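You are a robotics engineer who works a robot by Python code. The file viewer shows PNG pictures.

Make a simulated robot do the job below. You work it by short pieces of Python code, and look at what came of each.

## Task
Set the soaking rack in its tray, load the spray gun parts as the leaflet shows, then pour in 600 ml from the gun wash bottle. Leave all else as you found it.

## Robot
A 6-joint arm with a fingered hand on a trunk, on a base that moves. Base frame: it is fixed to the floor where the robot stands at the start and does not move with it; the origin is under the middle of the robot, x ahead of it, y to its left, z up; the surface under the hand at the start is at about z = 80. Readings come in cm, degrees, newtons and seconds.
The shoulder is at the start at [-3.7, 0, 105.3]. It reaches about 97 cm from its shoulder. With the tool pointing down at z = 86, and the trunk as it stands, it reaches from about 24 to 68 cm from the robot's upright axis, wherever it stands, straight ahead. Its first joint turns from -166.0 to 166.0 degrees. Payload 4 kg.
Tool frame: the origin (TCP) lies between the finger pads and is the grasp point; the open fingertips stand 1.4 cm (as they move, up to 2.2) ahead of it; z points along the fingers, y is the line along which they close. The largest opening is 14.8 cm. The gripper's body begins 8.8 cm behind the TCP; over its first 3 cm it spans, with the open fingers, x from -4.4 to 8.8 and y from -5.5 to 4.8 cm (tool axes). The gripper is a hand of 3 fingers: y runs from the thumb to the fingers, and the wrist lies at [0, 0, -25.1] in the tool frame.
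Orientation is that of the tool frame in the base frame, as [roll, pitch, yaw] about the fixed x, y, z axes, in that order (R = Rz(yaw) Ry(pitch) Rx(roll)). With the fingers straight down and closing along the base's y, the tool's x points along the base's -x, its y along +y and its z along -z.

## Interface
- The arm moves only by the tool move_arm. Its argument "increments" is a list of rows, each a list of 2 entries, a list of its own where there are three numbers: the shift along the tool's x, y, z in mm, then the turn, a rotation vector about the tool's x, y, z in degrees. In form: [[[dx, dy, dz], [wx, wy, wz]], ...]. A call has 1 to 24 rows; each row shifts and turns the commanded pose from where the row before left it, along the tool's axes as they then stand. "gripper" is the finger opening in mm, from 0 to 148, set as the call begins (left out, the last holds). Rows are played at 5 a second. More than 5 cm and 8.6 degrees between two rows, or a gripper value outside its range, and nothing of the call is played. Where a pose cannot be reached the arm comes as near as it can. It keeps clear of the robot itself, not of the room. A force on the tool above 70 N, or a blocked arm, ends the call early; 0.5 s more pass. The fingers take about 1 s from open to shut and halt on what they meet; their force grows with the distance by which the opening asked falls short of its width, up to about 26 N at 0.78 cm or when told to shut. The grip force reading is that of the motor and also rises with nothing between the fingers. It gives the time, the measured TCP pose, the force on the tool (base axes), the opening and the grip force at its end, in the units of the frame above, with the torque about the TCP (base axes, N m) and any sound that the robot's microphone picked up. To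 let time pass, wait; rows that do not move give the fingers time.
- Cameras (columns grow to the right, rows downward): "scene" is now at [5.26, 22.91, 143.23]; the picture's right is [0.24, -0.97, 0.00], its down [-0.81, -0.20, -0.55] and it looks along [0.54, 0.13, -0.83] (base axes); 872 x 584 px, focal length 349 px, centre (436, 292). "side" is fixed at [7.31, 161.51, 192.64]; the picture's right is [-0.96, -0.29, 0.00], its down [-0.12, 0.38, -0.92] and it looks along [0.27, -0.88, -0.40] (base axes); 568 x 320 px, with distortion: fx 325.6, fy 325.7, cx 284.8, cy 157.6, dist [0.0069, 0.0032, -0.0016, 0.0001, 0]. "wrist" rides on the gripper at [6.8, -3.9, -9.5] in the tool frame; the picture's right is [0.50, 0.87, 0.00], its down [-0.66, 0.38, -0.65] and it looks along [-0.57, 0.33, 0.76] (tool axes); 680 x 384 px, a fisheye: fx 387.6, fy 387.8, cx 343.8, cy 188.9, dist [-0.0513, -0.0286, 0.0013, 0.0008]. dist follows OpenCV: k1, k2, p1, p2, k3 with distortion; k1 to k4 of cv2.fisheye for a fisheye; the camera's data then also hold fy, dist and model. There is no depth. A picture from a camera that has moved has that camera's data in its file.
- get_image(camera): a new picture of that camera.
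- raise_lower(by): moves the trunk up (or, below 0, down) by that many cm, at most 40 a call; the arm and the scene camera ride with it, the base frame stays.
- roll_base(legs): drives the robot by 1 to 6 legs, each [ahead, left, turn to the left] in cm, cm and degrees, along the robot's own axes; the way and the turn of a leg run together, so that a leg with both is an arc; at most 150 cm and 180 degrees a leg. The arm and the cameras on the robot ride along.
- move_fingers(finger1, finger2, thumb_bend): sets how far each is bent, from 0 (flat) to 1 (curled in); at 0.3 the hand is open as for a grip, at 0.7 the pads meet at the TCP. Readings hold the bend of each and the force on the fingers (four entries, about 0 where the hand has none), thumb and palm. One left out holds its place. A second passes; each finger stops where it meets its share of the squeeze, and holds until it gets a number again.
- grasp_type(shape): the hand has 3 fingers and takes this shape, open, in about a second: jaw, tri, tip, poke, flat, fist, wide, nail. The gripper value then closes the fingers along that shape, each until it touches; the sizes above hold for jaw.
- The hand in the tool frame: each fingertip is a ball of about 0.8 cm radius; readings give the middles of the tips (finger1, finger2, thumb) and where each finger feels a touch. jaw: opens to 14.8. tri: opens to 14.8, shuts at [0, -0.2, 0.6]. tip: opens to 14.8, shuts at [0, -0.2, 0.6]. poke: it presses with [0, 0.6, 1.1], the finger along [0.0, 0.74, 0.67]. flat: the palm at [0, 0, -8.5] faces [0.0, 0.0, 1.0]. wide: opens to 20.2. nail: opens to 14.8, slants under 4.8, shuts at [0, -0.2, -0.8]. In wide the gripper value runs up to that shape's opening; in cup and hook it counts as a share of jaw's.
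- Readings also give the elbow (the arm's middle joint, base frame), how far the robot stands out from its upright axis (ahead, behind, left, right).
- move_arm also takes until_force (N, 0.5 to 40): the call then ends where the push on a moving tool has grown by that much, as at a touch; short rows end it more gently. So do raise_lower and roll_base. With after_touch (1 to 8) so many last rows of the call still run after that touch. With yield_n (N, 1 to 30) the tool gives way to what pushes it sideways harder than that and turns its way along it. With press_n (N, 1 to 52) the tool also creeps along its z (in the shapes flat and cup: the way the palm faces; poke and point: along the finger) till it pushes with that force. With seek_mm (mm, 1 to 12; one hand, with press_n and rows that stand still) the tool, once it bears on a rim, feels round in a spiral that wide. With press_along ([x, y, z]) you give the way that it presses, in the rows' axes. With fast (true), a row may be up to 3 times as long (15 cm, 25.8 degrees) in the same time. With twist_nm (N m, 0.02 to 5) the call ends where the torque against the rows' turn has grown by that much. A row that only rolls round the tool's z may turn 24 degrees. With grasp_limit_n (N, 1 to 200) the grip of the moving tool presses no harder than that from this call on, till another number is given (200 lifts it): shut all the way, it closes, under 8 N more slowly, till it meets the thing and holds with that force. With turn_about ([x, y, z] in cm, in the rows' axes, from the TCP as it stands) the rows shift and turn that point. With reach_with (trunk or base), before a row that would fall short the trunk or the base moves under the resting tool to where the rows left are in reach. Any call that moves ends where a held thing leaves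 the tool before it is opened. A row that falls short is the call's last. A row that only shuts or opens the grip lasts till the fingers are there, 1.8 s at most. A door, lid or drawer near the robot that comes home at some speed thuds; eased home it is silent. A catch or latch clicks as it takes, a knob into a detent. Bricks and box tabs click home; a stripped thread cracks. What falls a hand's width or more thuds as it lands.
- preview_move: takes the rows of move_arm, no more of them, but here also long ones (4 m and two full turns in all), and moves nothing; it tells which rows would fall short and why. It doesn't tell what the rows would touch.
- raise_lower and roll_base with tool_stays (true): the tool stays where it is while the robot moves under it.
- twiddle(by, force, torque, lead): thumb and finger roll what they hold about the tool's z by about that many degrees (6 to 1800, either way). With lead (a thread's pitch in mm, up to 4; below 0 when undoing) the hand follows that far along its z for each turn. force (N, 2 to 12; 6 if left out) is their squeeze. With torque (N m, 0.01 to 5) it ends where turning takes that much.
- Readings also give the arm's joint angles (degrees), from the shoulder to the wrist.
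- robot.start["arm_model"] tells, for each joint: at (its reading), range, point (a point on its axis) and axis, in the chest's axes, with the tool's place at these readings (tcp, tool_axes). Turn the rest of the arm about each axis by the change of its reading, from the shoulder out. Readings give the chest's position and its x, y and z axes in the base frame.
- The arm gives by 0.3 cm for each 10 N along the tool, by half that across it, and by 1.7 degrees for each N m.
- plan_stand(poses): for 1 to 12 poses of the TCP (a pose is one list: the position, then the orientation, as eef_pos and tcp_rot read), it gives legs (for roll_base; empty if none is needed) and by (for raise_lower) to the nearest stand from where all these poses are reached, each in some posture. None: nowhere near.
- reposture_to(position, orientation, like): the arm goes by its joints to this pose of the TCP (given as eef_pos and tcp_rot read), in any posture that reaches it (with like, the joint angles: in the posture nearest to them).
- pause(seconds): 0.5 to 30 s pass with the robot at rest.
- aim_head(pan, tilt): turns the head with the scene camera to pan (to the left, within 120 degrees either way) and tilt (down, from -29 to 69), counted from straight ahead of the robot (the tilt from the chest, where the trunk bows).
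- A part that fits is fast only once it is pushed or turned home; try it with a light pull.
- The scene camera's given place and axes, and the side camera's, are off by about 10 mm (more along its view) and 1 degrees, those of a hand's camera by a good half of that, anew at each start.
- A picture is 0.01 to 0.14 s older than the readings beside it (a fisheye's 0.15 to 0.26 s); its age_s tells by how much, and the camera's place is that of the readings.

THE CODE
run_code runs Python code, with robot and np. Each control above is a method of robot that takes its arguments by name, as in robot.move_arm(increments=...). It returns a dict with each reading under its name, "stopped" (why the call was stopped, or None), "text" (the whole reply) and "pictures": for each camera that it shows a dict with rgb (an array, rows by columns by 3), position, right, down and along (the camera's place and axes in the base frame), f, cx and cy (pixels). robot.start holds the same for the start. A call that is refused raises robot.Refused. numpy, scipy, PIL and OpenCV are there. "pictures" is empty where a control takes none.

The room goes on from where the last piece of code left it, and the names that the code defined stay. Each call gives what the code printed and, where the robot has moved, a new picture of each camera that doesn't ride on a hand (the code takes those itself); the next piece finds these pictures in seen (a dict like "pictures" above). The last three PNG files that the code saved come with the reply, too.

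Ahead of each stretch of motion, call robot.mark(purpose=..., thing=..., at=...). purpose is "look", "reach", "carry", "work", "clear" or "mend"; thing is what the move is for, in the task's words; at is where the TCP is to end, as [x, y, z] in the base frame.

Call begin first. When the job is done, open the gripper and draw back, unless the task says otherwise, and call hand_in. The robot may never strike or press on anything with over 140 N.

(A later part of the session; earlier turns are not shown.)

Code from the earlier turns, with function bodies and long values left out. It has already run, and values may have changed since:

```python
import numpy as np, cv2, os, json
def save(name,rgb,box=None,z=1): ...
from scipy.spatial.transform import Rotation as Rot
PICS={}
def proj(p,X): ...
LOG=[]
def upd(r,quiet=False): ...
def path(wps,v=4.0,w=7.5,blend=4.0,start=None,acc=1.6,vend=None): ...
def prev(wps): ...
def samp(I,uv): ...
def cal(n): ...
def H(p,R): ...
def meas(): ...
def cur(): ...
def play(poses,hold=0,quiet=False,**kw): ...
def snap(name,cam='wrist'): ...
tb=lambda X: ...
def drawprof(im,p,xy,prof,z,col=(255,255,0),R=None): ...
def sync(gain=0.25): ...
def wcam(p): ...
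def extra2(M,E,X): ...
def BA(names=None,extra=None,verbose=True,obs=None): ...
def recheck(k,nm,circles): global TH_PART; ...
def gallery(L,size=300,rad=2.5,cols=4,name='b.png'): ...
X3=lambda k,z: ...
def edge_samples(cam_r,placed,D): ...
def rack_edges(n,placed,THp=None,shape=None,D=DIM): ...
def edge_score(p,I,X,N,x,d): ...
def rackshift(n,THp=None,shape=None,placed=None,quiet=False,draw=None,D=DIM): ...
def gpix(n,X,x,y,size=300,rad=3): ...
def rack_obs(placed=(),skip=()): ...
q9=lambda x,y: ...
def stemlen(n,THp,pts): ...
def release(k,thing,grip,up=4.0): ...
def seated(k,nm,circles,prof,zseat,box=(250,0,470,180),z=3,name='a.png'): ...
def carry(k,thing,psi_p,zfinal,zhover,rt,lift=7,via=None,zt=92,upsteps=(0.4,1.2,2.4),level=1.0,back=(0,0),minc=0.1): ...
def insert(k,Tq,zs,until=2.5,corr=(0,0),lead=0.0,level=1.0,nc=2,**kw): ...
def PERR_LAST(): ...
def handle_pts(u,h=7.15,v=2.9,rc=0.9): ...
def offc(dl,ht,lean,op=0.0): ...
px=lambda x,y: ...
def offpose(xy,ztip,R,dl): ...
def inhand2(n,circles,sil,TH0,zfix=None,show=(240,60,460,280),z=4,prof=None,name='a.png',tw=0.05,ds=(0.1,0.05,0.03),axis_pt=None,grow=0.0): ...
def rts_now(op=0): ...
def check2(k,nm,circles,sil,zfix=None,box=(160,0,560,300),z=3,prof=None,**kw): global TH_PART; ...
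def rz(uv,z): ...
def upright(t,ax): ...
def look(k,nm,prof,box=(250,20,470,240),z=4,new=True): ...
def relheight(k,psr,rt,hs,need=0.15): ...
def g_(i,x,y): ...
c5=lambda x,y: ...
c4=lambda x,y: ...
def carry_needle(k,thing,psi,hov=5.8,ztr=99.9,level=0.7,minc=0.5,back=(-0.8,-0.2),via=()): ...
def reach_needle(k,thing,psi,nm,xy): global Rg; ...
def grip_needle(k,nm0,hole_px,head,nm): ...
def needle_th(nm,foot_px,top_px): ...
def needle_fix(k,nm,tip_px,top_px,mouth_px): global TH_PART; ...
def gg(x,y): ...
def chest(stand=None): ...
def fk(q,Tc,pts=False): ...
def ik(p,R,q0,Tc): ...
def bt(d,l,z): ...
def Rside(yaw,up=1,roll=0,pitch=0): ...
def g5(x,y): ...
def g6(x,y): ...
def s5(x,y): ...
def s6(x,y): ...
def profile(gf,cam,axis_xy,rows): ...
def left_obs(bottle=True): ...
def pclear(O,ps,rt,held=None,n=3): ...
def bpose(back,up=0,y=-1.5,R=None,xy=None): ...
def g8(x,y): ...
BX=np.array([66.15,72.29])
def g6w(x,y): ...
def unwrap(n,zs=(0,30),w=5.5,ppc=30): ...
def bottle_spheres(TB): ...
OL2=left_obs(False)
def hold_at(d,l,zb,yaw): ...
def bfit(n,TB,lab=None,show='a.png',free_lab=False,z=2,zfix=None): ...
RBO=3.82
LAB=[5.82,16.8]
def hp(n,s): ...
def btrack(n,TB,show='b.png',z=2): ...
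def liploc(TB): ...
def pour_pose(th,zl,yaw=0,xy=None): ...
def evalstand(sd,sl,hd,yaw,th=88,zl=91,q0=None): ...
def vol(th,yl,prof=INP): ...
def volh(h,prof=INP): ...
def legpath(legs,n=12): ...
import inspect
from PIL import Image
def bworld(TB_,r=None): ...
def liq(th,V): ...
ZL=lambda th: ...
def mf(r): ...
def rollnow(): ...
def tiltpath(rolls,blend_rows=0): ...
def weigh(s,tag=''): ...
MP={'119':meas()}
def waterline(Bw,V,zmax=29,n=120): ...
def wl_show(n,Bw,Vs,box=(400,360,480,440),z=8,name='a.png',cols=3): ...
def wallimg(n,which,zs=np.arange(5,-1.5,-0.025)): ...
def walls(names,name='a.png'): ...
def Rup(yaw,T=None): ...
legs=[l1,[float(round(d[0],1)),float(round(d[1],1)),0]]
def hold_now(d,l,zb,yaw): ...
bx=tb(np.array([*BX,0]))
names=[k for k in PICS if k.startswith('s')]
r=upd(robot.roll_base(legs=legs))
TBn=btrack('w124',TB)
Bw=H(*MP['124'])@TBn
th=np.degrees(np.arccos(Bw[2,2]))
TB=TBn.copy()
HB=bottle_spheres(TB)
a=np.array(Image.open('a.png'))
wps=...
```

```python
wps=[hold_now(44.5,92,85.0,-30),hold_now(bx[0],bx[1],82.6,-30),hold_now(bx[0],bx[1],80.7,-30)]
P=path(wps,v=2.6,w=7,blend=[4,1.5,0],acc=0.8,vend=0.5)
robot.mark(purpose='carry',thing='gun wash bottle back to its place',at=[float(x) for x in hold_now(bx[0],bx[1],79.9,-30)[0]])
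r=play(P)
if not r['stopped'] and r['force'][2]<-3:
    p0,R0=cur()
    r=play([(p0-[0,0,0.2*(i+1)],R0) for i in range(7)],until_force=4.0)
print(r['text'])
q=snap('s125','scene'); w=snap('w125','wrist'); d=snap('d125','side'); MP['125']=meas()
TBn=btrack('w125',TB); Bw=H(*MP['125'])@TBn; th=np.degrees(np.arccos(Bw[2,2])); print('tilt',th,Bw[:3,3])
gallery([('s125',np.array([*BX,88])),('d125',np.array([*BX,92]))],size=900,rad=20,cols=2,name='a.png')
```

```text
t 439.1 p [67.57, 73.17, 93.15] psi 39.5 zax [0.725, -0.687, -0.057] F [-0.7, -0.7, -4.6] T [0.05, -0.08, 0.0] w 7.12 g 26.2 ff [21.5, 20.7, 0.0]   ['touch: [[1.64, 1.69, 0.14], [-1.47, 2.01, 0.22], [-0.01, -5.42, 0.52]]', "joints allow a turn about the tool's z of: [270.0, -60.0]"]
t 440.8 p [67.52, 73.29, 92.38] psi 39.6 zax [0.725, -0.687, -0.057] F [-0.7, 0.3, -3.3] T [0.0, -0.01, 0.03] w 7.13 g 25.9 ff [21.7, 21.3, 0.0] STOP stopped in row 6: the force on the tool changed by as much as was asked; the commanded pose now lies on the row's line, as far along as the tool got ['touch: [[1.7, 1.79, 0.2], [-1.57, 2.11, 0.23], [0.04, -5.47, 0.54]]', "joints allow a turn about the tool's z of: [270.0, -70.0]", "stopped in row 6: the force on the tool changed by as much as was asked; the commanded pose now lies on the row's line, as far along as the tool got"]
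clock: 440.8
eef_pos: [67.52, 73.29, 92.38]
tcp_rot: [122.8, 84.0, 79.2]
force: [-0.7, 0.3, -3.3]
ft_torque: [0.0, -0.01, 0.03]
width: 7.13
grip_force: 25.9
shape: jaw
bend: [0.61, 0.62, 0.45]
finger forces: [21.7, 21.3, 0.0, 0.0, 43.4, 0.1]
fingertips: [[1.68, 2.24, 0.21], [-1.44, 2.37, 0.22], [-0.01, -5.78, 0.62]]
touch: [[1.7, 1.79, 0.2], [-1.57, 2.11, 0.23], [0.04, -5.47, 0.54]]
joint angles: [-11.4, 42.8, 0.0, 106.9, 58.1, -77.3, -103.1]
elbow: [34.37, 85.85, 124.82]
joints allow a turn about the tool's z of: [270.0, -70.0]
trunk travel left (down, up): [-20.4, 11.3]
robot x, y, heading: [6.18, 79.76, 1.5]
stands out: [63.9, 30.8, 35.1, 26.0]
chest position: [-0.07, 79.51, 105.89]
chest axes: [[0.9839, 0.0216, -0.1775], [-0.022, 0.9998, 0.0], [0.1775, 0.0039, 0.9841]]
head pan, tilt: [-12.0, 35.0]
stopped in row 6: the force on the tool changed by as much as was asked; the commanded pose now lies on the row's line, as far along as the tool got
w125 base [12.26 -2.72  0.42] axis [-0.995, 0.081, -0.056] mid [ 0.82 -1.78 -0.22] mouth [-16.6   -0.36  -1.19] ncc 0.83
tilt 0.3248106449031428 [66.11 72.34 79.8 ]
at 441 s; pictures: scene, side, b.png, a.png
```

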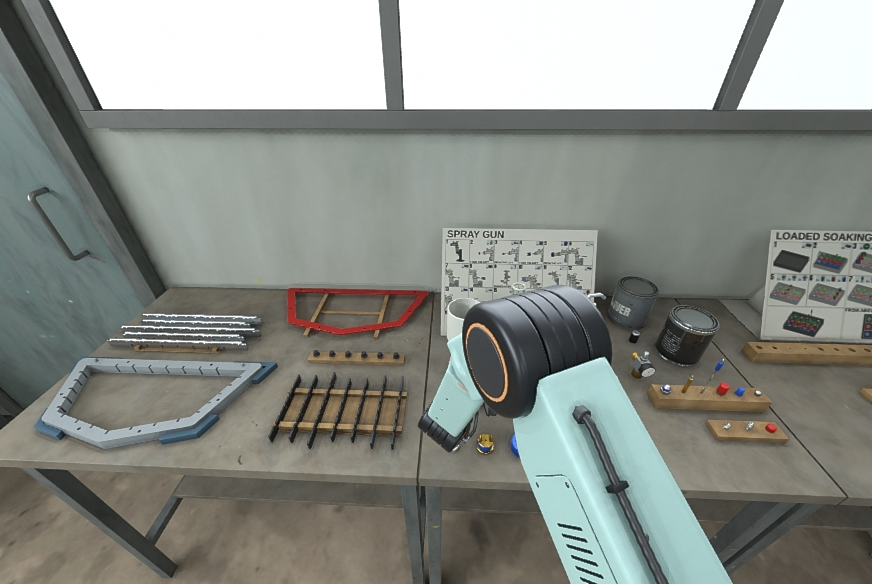

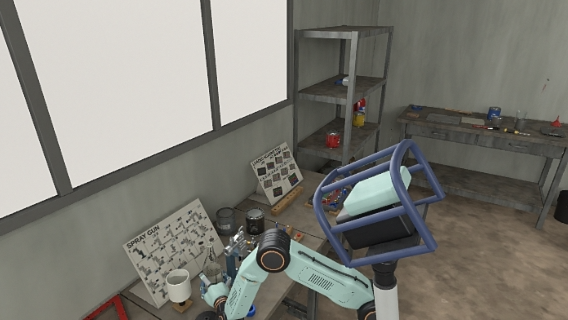

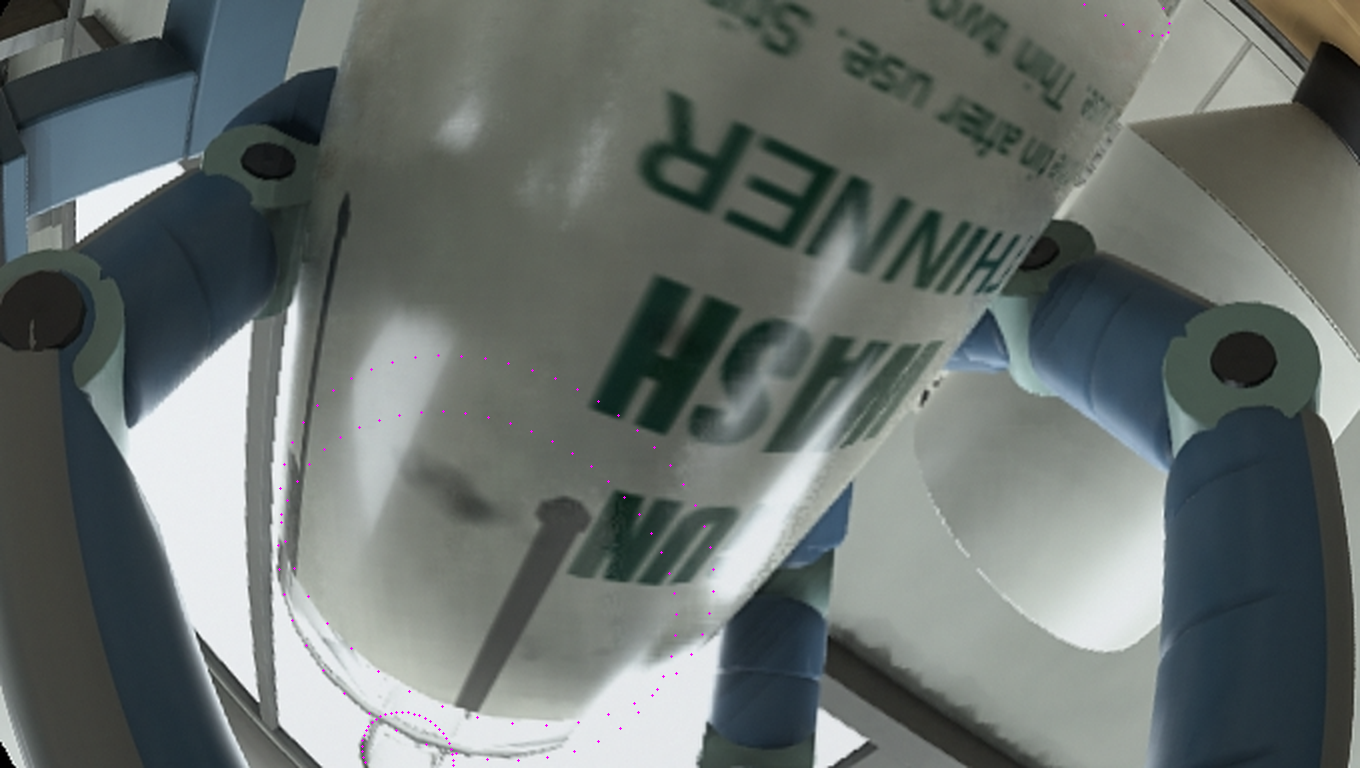

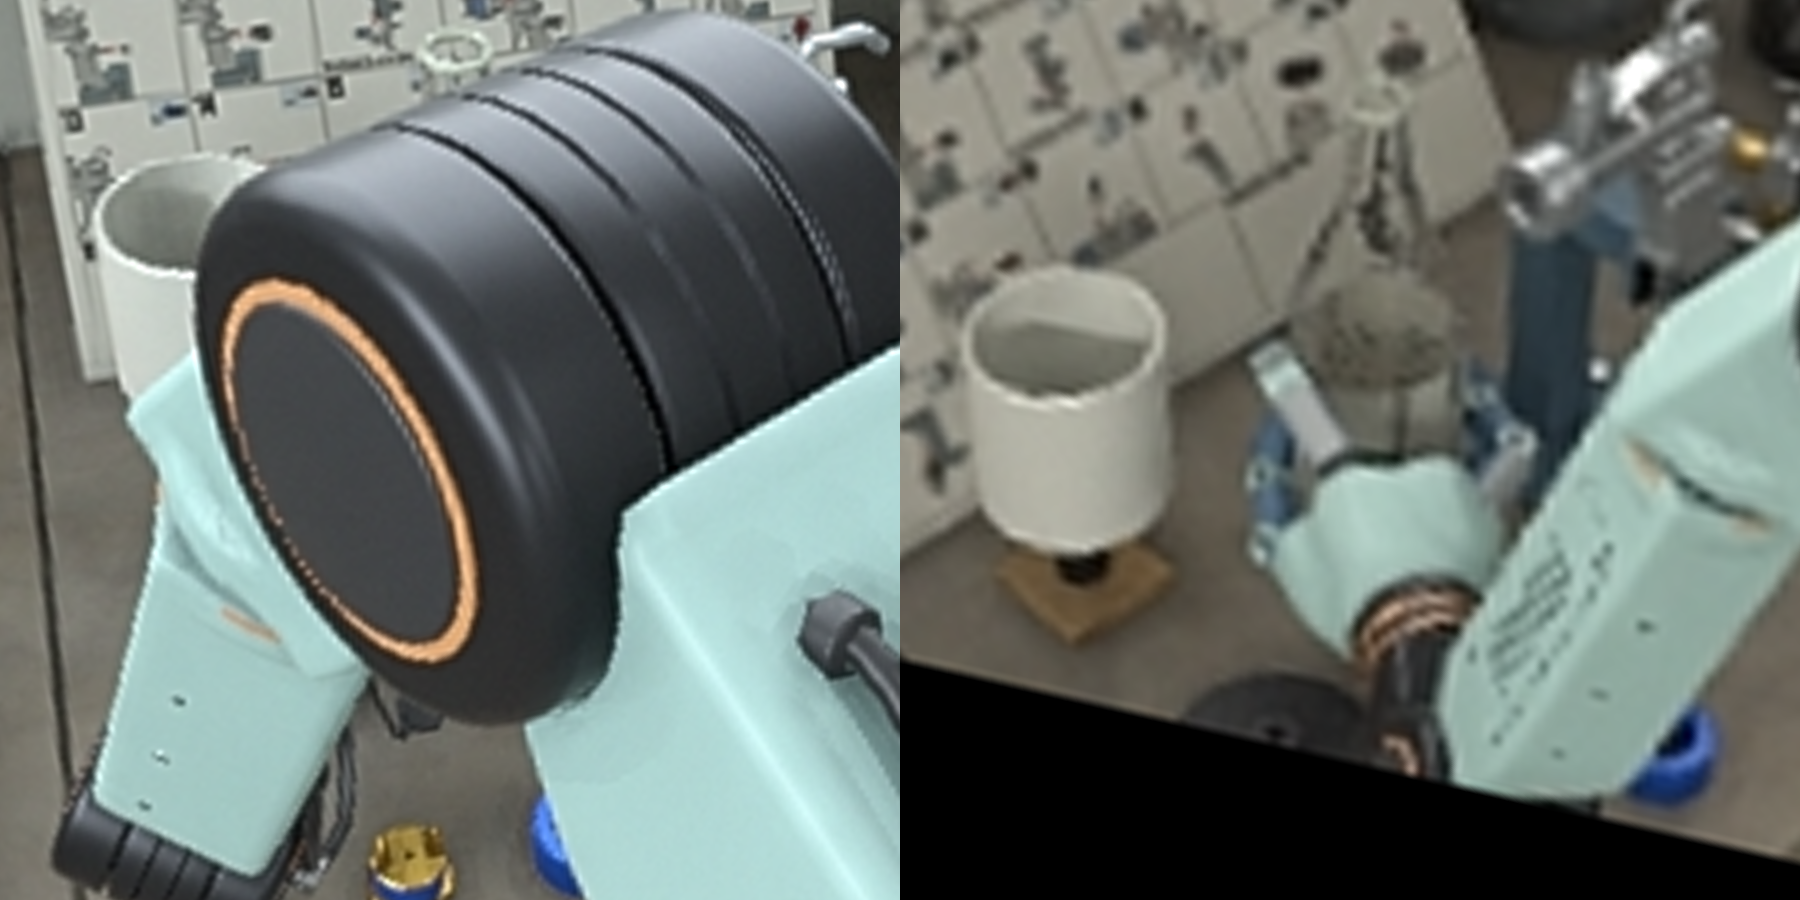

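```python
p0,R0=cur(); OLb=left_obs(True)
def back(b,up,pitch=0,y=0):
    zh=R0[:,2].copy(); zh[2]=0; zh/=np.linalg.norm(zh); yh=np.cross([0,0,1.],zh)
    R=Rot.from_rotvec(yh*np.radians(pitch)).as_matrix()@R0
    return p0-zh*b+[0,0,up]+yh*y,R
wc=wcam(PICS['w125'])
for last in [(18,6.5,0),(16,7,25),(16,8,35),(18,9,40),(14,7,40)]:
    wps=[back(4.5,0.8,0,0.2),back(9.5,2.2,last[2]*0.25,0.2),back(*last,0.2)]
    P=path(wps,v=3,w=7,blend=3,acc=0.9); p,R=P[-1]
    uv=[np.round(proj(wc,R.T@(np.array([*BX,z_])-p))).tolist() for z_ in (79.9,85.2,98)]
    print(last,len(P),pclear(OLb,[cur()]+P,8.2,n=5),uv)
print(prev(wps))
```

```text
(18, 6.5, 0) 10 [(0.23, 'bottle1', 'f2', 0.0), (0.89, 'bottle0', 'f2', 0.0), (1.17, 'bottle2', 'f2', 0.0), (1.33, 'cap', 'cam', 0.33), (2.18, 'stand', 'th', 0.0)] [[434.0, -183.0], [405.0, -143.0], [324.0, 1.0]]
(16, 7, 25) 9 [(0.23, 'bottle1', 'f2', 0.0), (0.89, 'bottle0', 'f2', 0.0), (1.17, 'bottle2', 'f2', 0.0), (1.37, 'cap', 'cam', 0.31), (2.18, 'stand', 'th', 0.0)] [[381.0, -110.0], [356.0, -64.0], [285.0, 93.0]]
(16, 8, 35) 10 [(0.23, 'bottle1', 'f2', 0.0), (0.89, 'bottle0', 'f2', 0.0), (1.17, 'bottle2', 'f2', 0.0), (1.36, 'cap', 'cam', 0.28), (2.18, 'stand', 'th', 0.0)] [[361.0, -79.0], [339.0, -35.0], [275.0, 118.0]]
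(18, 9, 40) 11 [(0.23, 'bottle1', 'f2', 0.0), (0.89, 'bottle0', 'f2', 0.0), (1.17, 'bottle2', 'f2', 0.0), (1.4, 'cap', 'cam', 0.25), (2.18, 'stand', 'th', 0.0)] [[346.0, -54.0], [327.0, -13.0], [270.0, 127.0]]
(14, 7, 40) 11 [(0.23, 'bottle1', 'f2', 0.0), (0.89, 'bottle0', 'f2', 0.0), (1.17, 'bottle2', 'f2', 0.0), (1.41, 'cap', 'cam', 0.25), (2.18, 'stand', 'th', 0.0)] [[353.0, -63.0], [331.0, -17.0], [266.0, 148.0]]
every row is in reach
fingertips at the last pose, as now bent (base frame): [[58.5, 85.2, 98.1], [60.0, 83.6, 100.4], [53.6, 78.6, 98.5]]
at 441 s; pictures: scene, side
```

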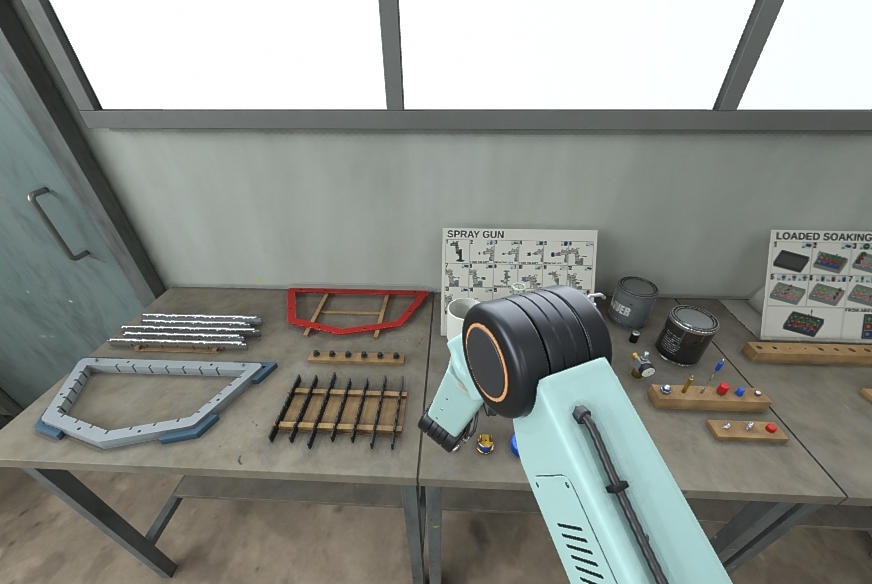

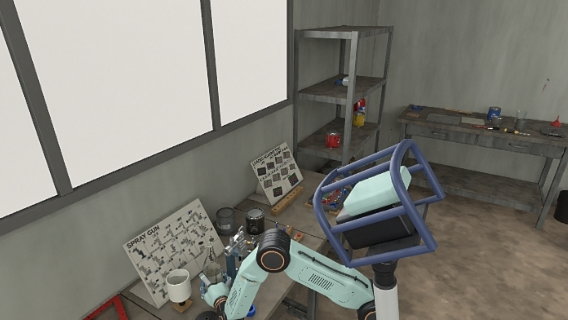

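```python
for last in [(20,10,65),(22,11,75),(20,10,85)]:
    wps=[back(4.5,1.0,0,0.3),back(9.5,2.8,12,0.3),back(*last,0.3)]
    P=path(wps,v=3,w=8,blend=3,acc=0.9); p,R=P[-1]
    uv=[np.round(proj(wc,R.T@(np.array([*BX,z_])-p))).tolist() for z_ in (79.9,85.2,98)]
    print(last,len(P),np.round(p,1),pclear(OLb,[cur()]+P,8.2,n=7),uv)
    print(prev(wps))
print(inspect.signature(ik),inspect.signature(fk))
```

```text
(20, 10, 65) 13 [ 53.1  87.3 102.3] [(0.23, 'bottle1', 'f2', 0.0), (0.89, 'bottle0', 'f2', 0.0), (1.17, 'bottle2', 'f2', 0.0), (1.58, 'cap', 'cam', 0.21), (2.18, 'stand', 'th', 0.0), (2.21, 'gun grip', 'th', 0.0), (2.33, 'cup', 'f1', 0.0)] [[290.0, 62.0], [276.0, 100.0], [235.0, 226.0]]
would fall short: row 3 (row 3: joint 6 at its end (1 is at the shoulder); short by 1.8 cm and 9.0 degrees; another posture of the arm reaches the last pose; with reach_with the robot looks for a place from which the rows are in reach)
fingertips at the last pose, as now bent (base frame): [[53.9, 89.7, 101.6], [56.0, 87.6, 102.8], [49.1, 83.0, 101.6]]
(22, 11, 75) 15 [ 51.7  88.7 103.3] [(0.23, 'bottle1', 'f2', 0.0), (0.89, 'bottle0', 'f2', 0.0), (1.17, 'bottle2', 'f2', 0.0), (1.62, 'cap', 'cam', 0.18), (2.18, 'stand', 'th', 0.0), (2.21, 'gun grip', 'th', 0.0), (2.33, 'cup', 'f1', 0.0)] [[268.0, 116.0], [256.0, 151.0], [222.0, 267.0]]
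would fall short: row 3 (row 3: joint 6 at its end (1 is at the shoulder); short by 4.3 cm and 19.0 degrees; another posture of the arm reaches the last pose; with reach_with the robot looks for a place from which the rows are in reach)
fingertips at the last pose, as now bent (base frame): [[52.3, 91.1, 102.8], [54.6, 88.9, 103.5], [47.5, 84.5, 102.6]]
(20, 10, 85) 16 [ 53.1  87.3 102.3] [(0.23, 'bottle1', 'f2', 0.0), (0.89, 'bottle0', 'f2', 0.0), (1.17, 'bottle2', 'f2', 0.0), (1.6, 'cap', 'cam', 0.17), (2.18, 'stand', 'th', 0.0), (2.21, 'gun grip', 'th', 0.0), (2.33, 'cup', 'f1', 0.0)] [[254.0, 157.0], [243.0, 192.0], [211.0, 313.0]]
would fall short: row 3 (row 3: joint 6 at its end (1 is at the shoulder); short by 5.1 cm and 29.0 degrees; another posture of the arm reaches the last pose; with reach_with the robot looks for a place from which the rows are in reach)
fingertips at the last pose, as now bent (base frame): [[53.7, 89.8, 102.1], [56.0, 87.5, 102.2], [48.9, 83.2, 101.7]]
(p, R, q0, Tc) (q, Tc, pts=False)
at 441 s; pictures: scene, side
```

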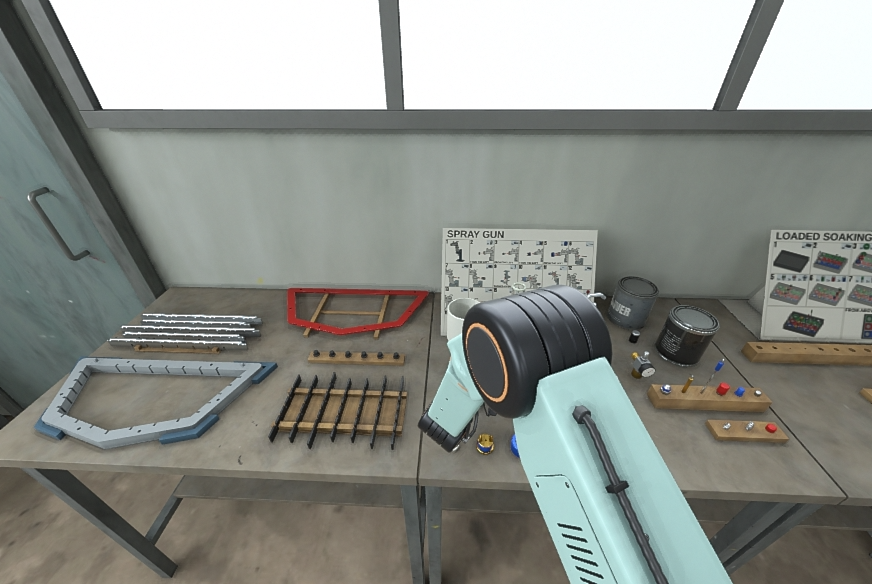

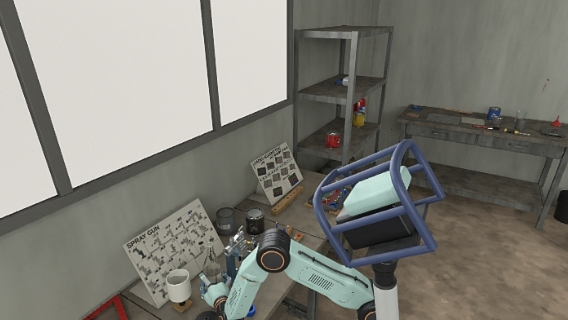

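```python
wps=[back(4.5,1.0,0,0.3),back(9.5,2.8,12,0.3),back(20,10,52,0.3)]
P=path(wps,v=3,w=8,blend=3,acc=0.9); p,R=P[-1]
print([np.round(proj(wc,R.T@(np.array([*BX,z_])-p))).tolist() for z_ in (79.9,85.2,98)])
t=prev(P); print(t); assert 'every row' in t
robot.mark(purpose='clear',thing='let go of the gun wash bottle and draw back',at=[float(x) for x in p])
r=upd(robot.move_fingers(finger1=0.3,finger2=0.3,thumb_bend=0.43)); print(r['fingertips'],r['bend'])
w=snap('w126','wrist'); MP['126']=meas()
TBn=btrack('w126',TBn); Bw=H(*MP['126'])@TBn; th=np.degrees(np.arccos(Bw[2,2])); print('tilt',th,Bw[:3,3])
```

```text
[[316.0, 2.0], [300.0, 41.0], [253.0, 170.0]]
every row is in reach
fingertips at the last pose, as now bent (base frame): [[54.0, 89.5, 101.3], [55.9, 87.6, 103.1], [49.2, 82.9, 101.5]]
t 442.1 p [67.47, 73.2, 92.42] psi 39.6 zax [0.726, -0.685, -0.057] F [-0.4, -1.3, 0.5] T [0.0, 0.01, 0.01] w 9.45 g 0.9 ff [0.0, 0.1, 0.0]   ['mean force: [-0.19, -0.18, -0.81]', 'touch: [-, -, [0.07, -5.31, 0.68]]']
[[5.63, 3.38, 0.65], [-5.76, 3.5, 0.75], [-0.04, -5.98, 0.64]] [0.38, 0.38, 0.42]
w126 base [12.29 -2.69  0.4 ] axis [-0.995, 0.086, -0.053] mid [ 0.84 -1.7  -0.2 ] mouth [-16.57  -0.2   -1.13] ncc 0.85
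tilt 0.2990644586064997 [66.06 72.33 79.76]
at 442 s; pictures: scene, side, b.png
```

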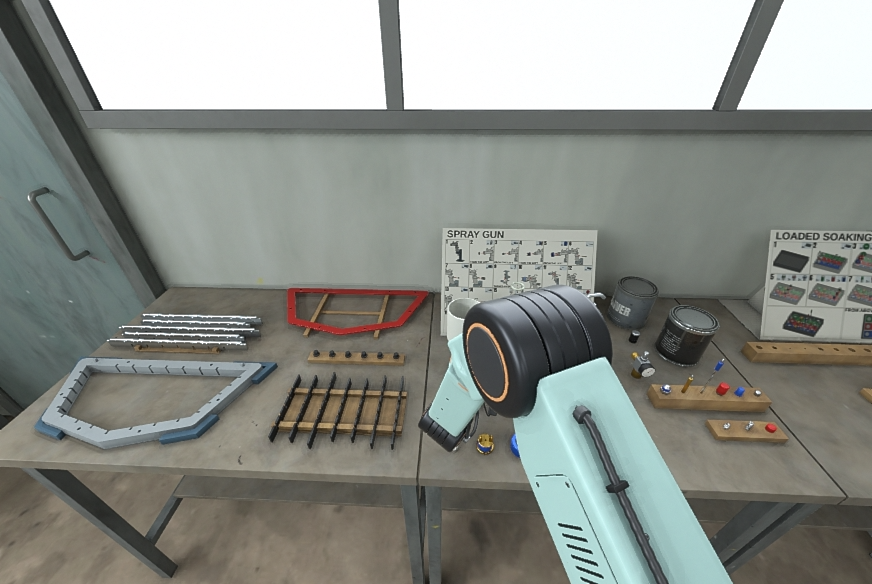

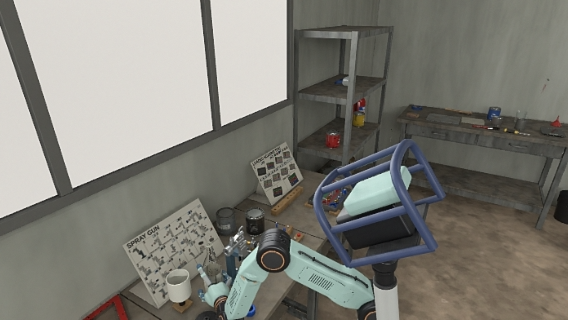

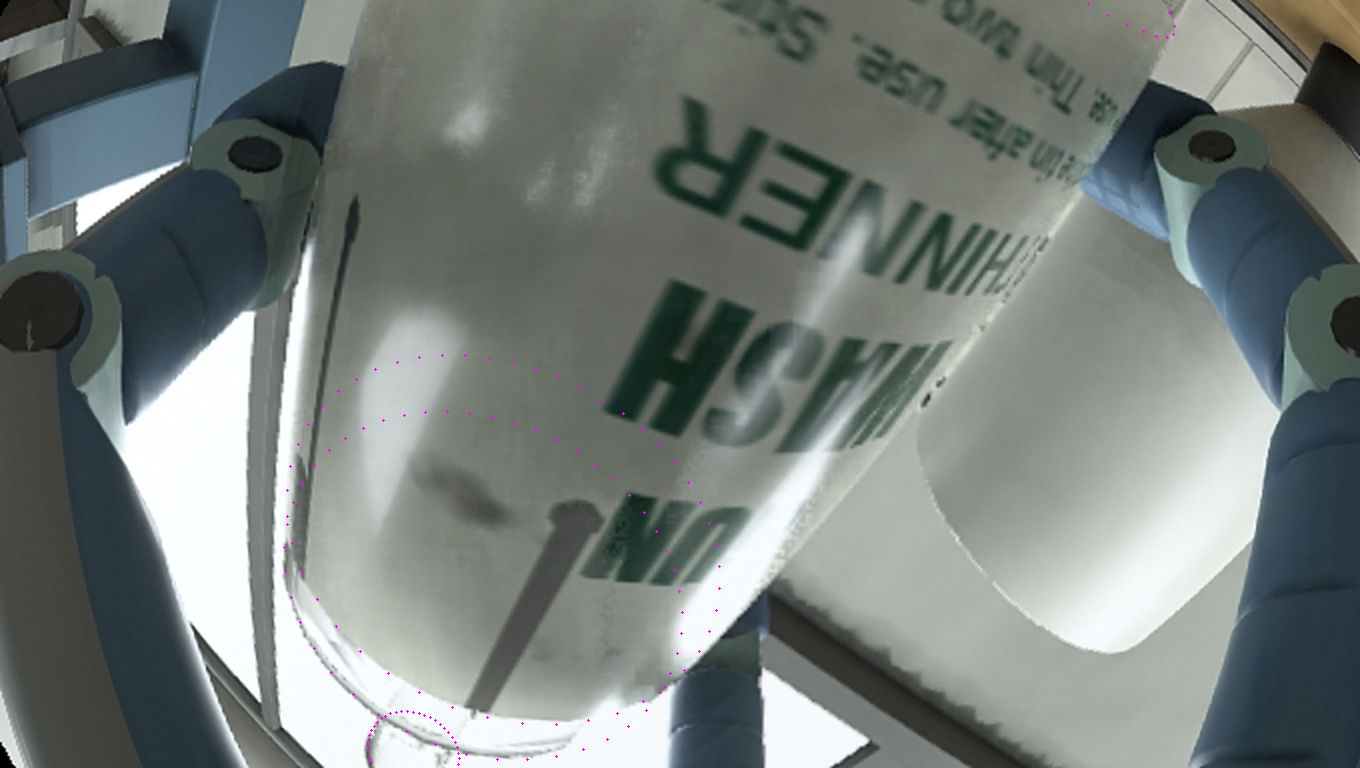

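```python
r=play([cur()]*3+P,gripper=148); print(r['joint angles'],r['fingertips'])
q=snap('s127','scene'); w=snap('w127','wrist'); d=snap('d127','side')
gallery([('s127',np.array([*BX,90])),('d127',np.array([*BX,90]))],size=900,rad=18,cols=2,name='a.png')
p=cal('w127'); z=6
im=np.array(Image.fromarray(p['rgb']).resize((680*z,384*z),Image.BICUBIC)); im0=im.copy()
B0=np.array([66.06,72.33,79.9])
drawprof(im,p,B0,[(0,RBO),(LAB[0],RBO),(LAB[1],RBO)],z,(255,0,255),np.eye(3))
drawprof(im,p,B0,[(5.3,3.62)],z,(255,0,0),np.eye(3))
Image.fromarray(np.hstack([im0[0:190*z,210*z:370*z],im[0:190*z,210*z:370*z]])).save('b.png')
save('c.png',p['rgb'],z=2)
```

```text
t 447.1 p [53.05, 87.01, 102.23] psi -13.9 zax [0.415, -0.391, -0.822] F [-0.6, 0.3, 0.0] T [0.02, -0.02, -0.01] w 14.66 g 0.0 ff [0.0, 0.0, 0.1]   ["joints allow a turn about the tool's z of: [330.0, 0.0]"]
[-23.8, 5.7, 0.0, 111.5, 130.6, -50.5, -165.6] [[7.03, 4.07, 0.61], [-7.1, 4.15, 0.49], [0.05, -8.25, 0.66]]
at 447 s; pictures: scene, side, a.png, b.png, c.png
```

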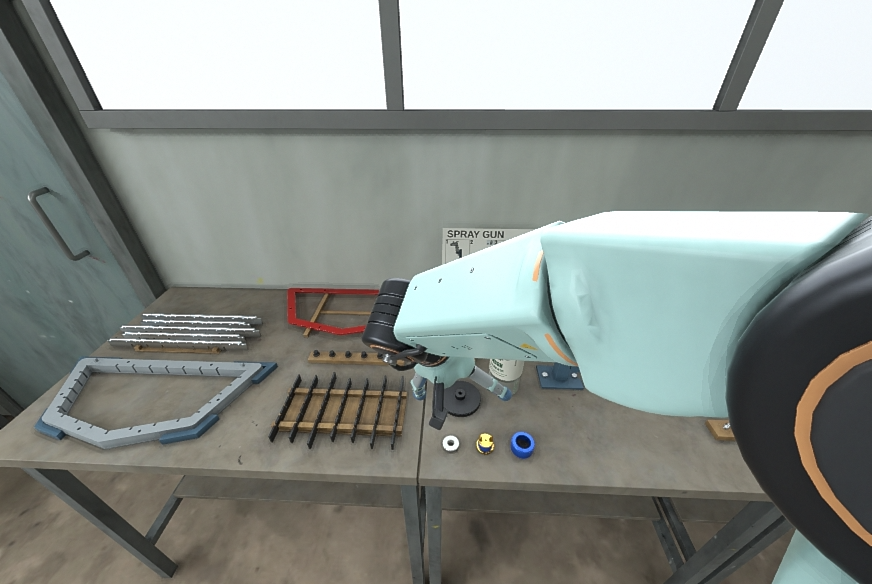

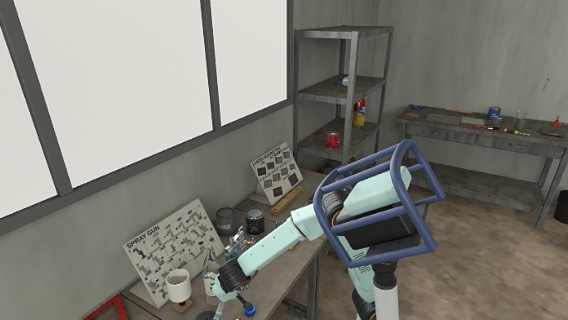

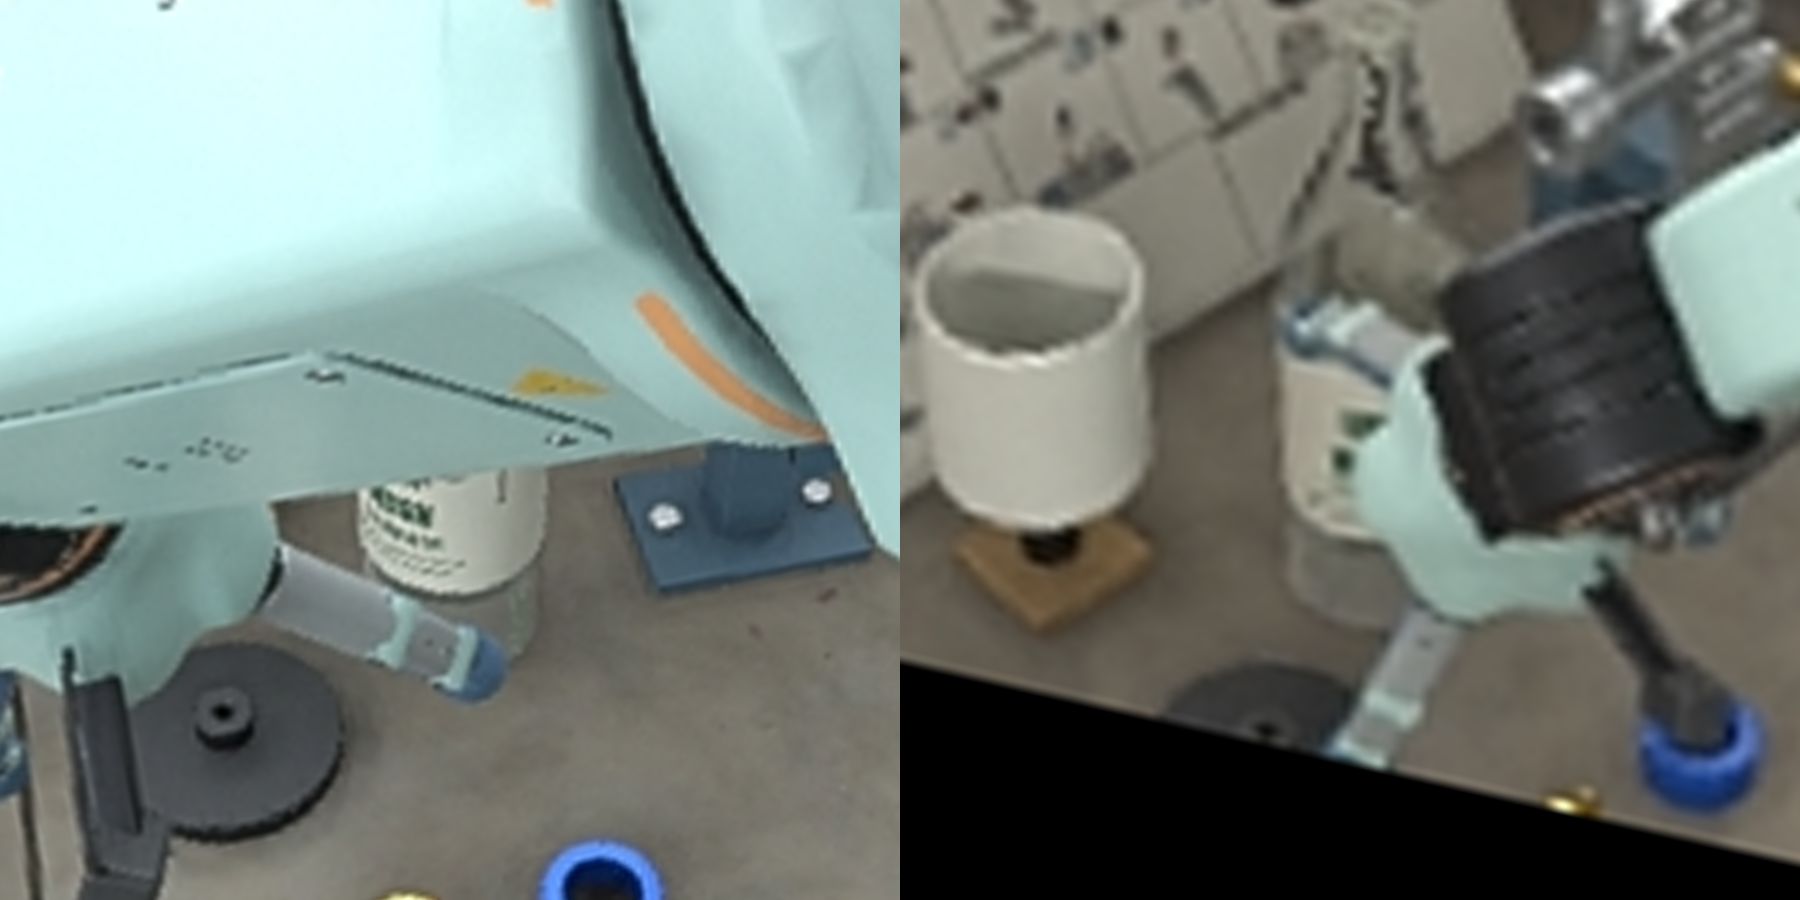

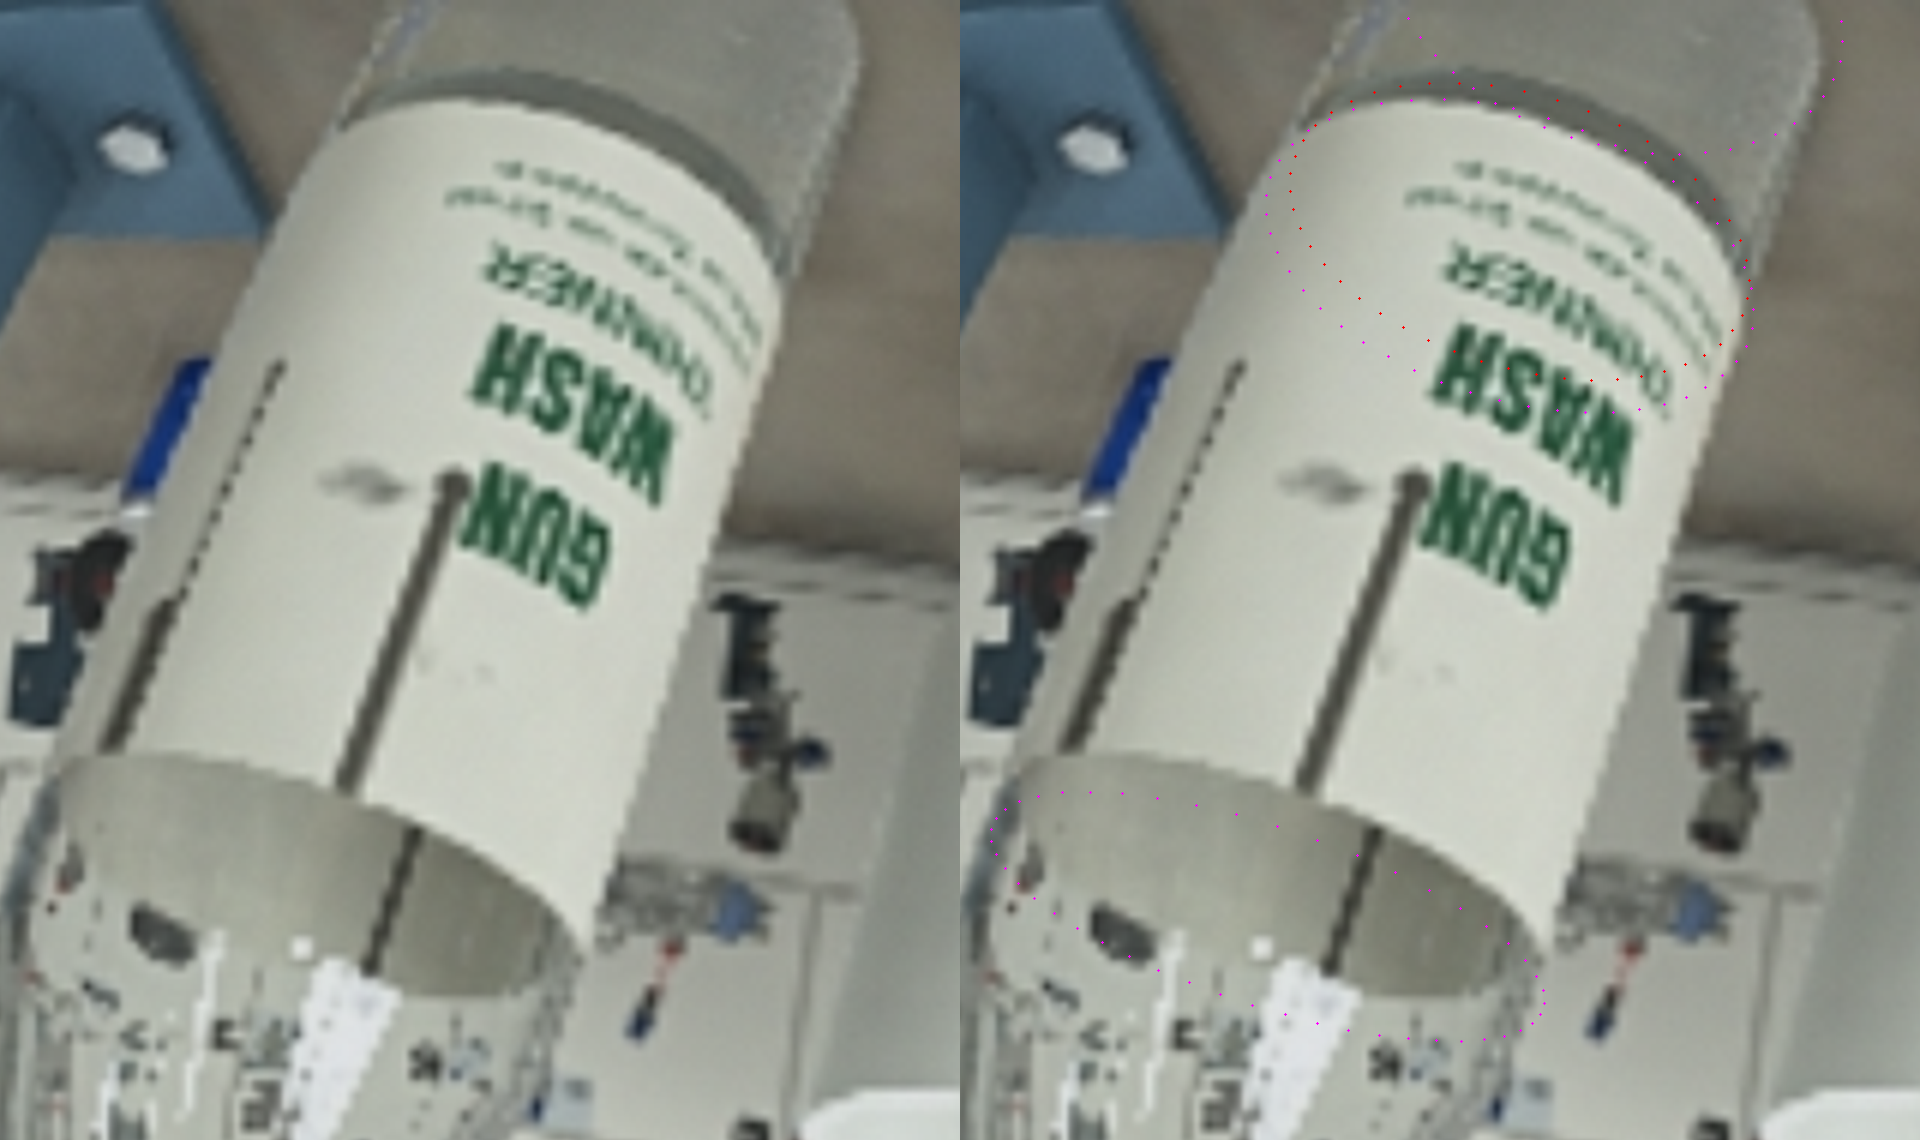

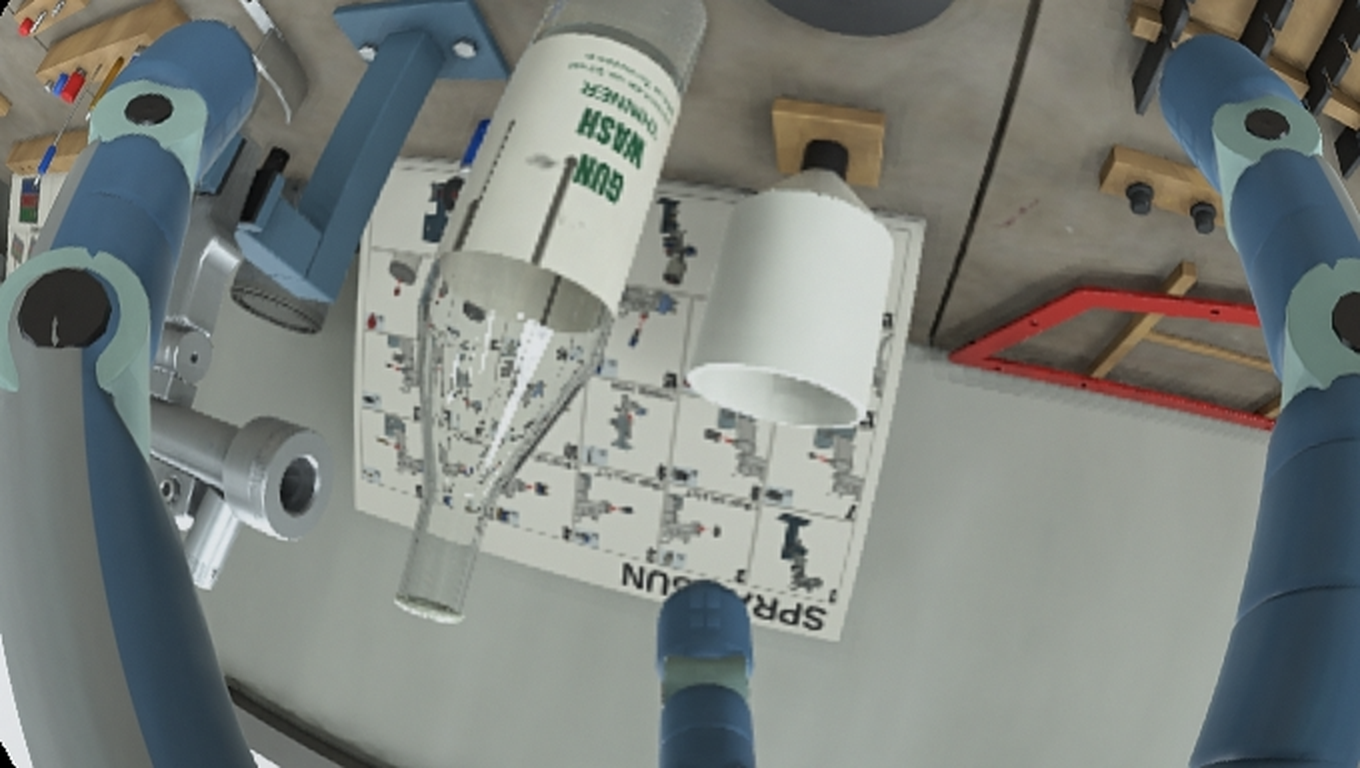

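```python
p=cal('w127'); B0=np.array([66.06,72.33,79.9]); dv=p['position']-B0; a0=np.arctan2(dv[1],dv[0])
ang=a0+np.radians(np.linspace(-35,35,40)); I=p['rgb'].astype(float).mean(2); hs=np.arange(3.5,6.6,0.05)
pr=np.array([samp(I,proj(p,B0+np.stack([3.62*np.cos(ang),3.62*np.sin(ang),np.full(40,h)],1))).mean() for h in hs])
g=np.gradient(pr); h=hs[np.argmin(np.where(hs<5.3,g,0))]; print('level',h,'left',volh(h),'poured',volh(20.5)-volh(h),'density',(10.0-5.1)/9.81*1000/(volh(20.5)-volh(h)))
gallery([(n,bt(36,-12,85)) for n in ['d104','d106','d124','d127']],size=450,rad=22,cols=4,name='a.png')
a=Image.fromarray(PICS['side0']['rgb']).crop((90,130,380,320)).resize((928,608),Image.BICUBIC); b=Image.fromarray(PICS['d127']['rgb']).crop((90,130,380,320)).resize((928,608),Image.BICUBIC)
Image.fromarray(np.hstack([np.array(a),np.array(b)])).save('b.png')
gallery([('s122',bt(36,-12,84))],size=1000,rad=19,cols=1,name='c.png')
print([ (l['clock'],x) for l in LOG if l['clock']>356 for x in l['text'].split('\n') if any(k in x for k in ('sound','thud','heard','splash','spill'))])
```

```text
level 5.0499999999999945 left 191.4343934791147 poured 610.9970957623561 density 0.8175003113244771
[]
at 447 s; pictures: a.png, b.png, c.png
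```

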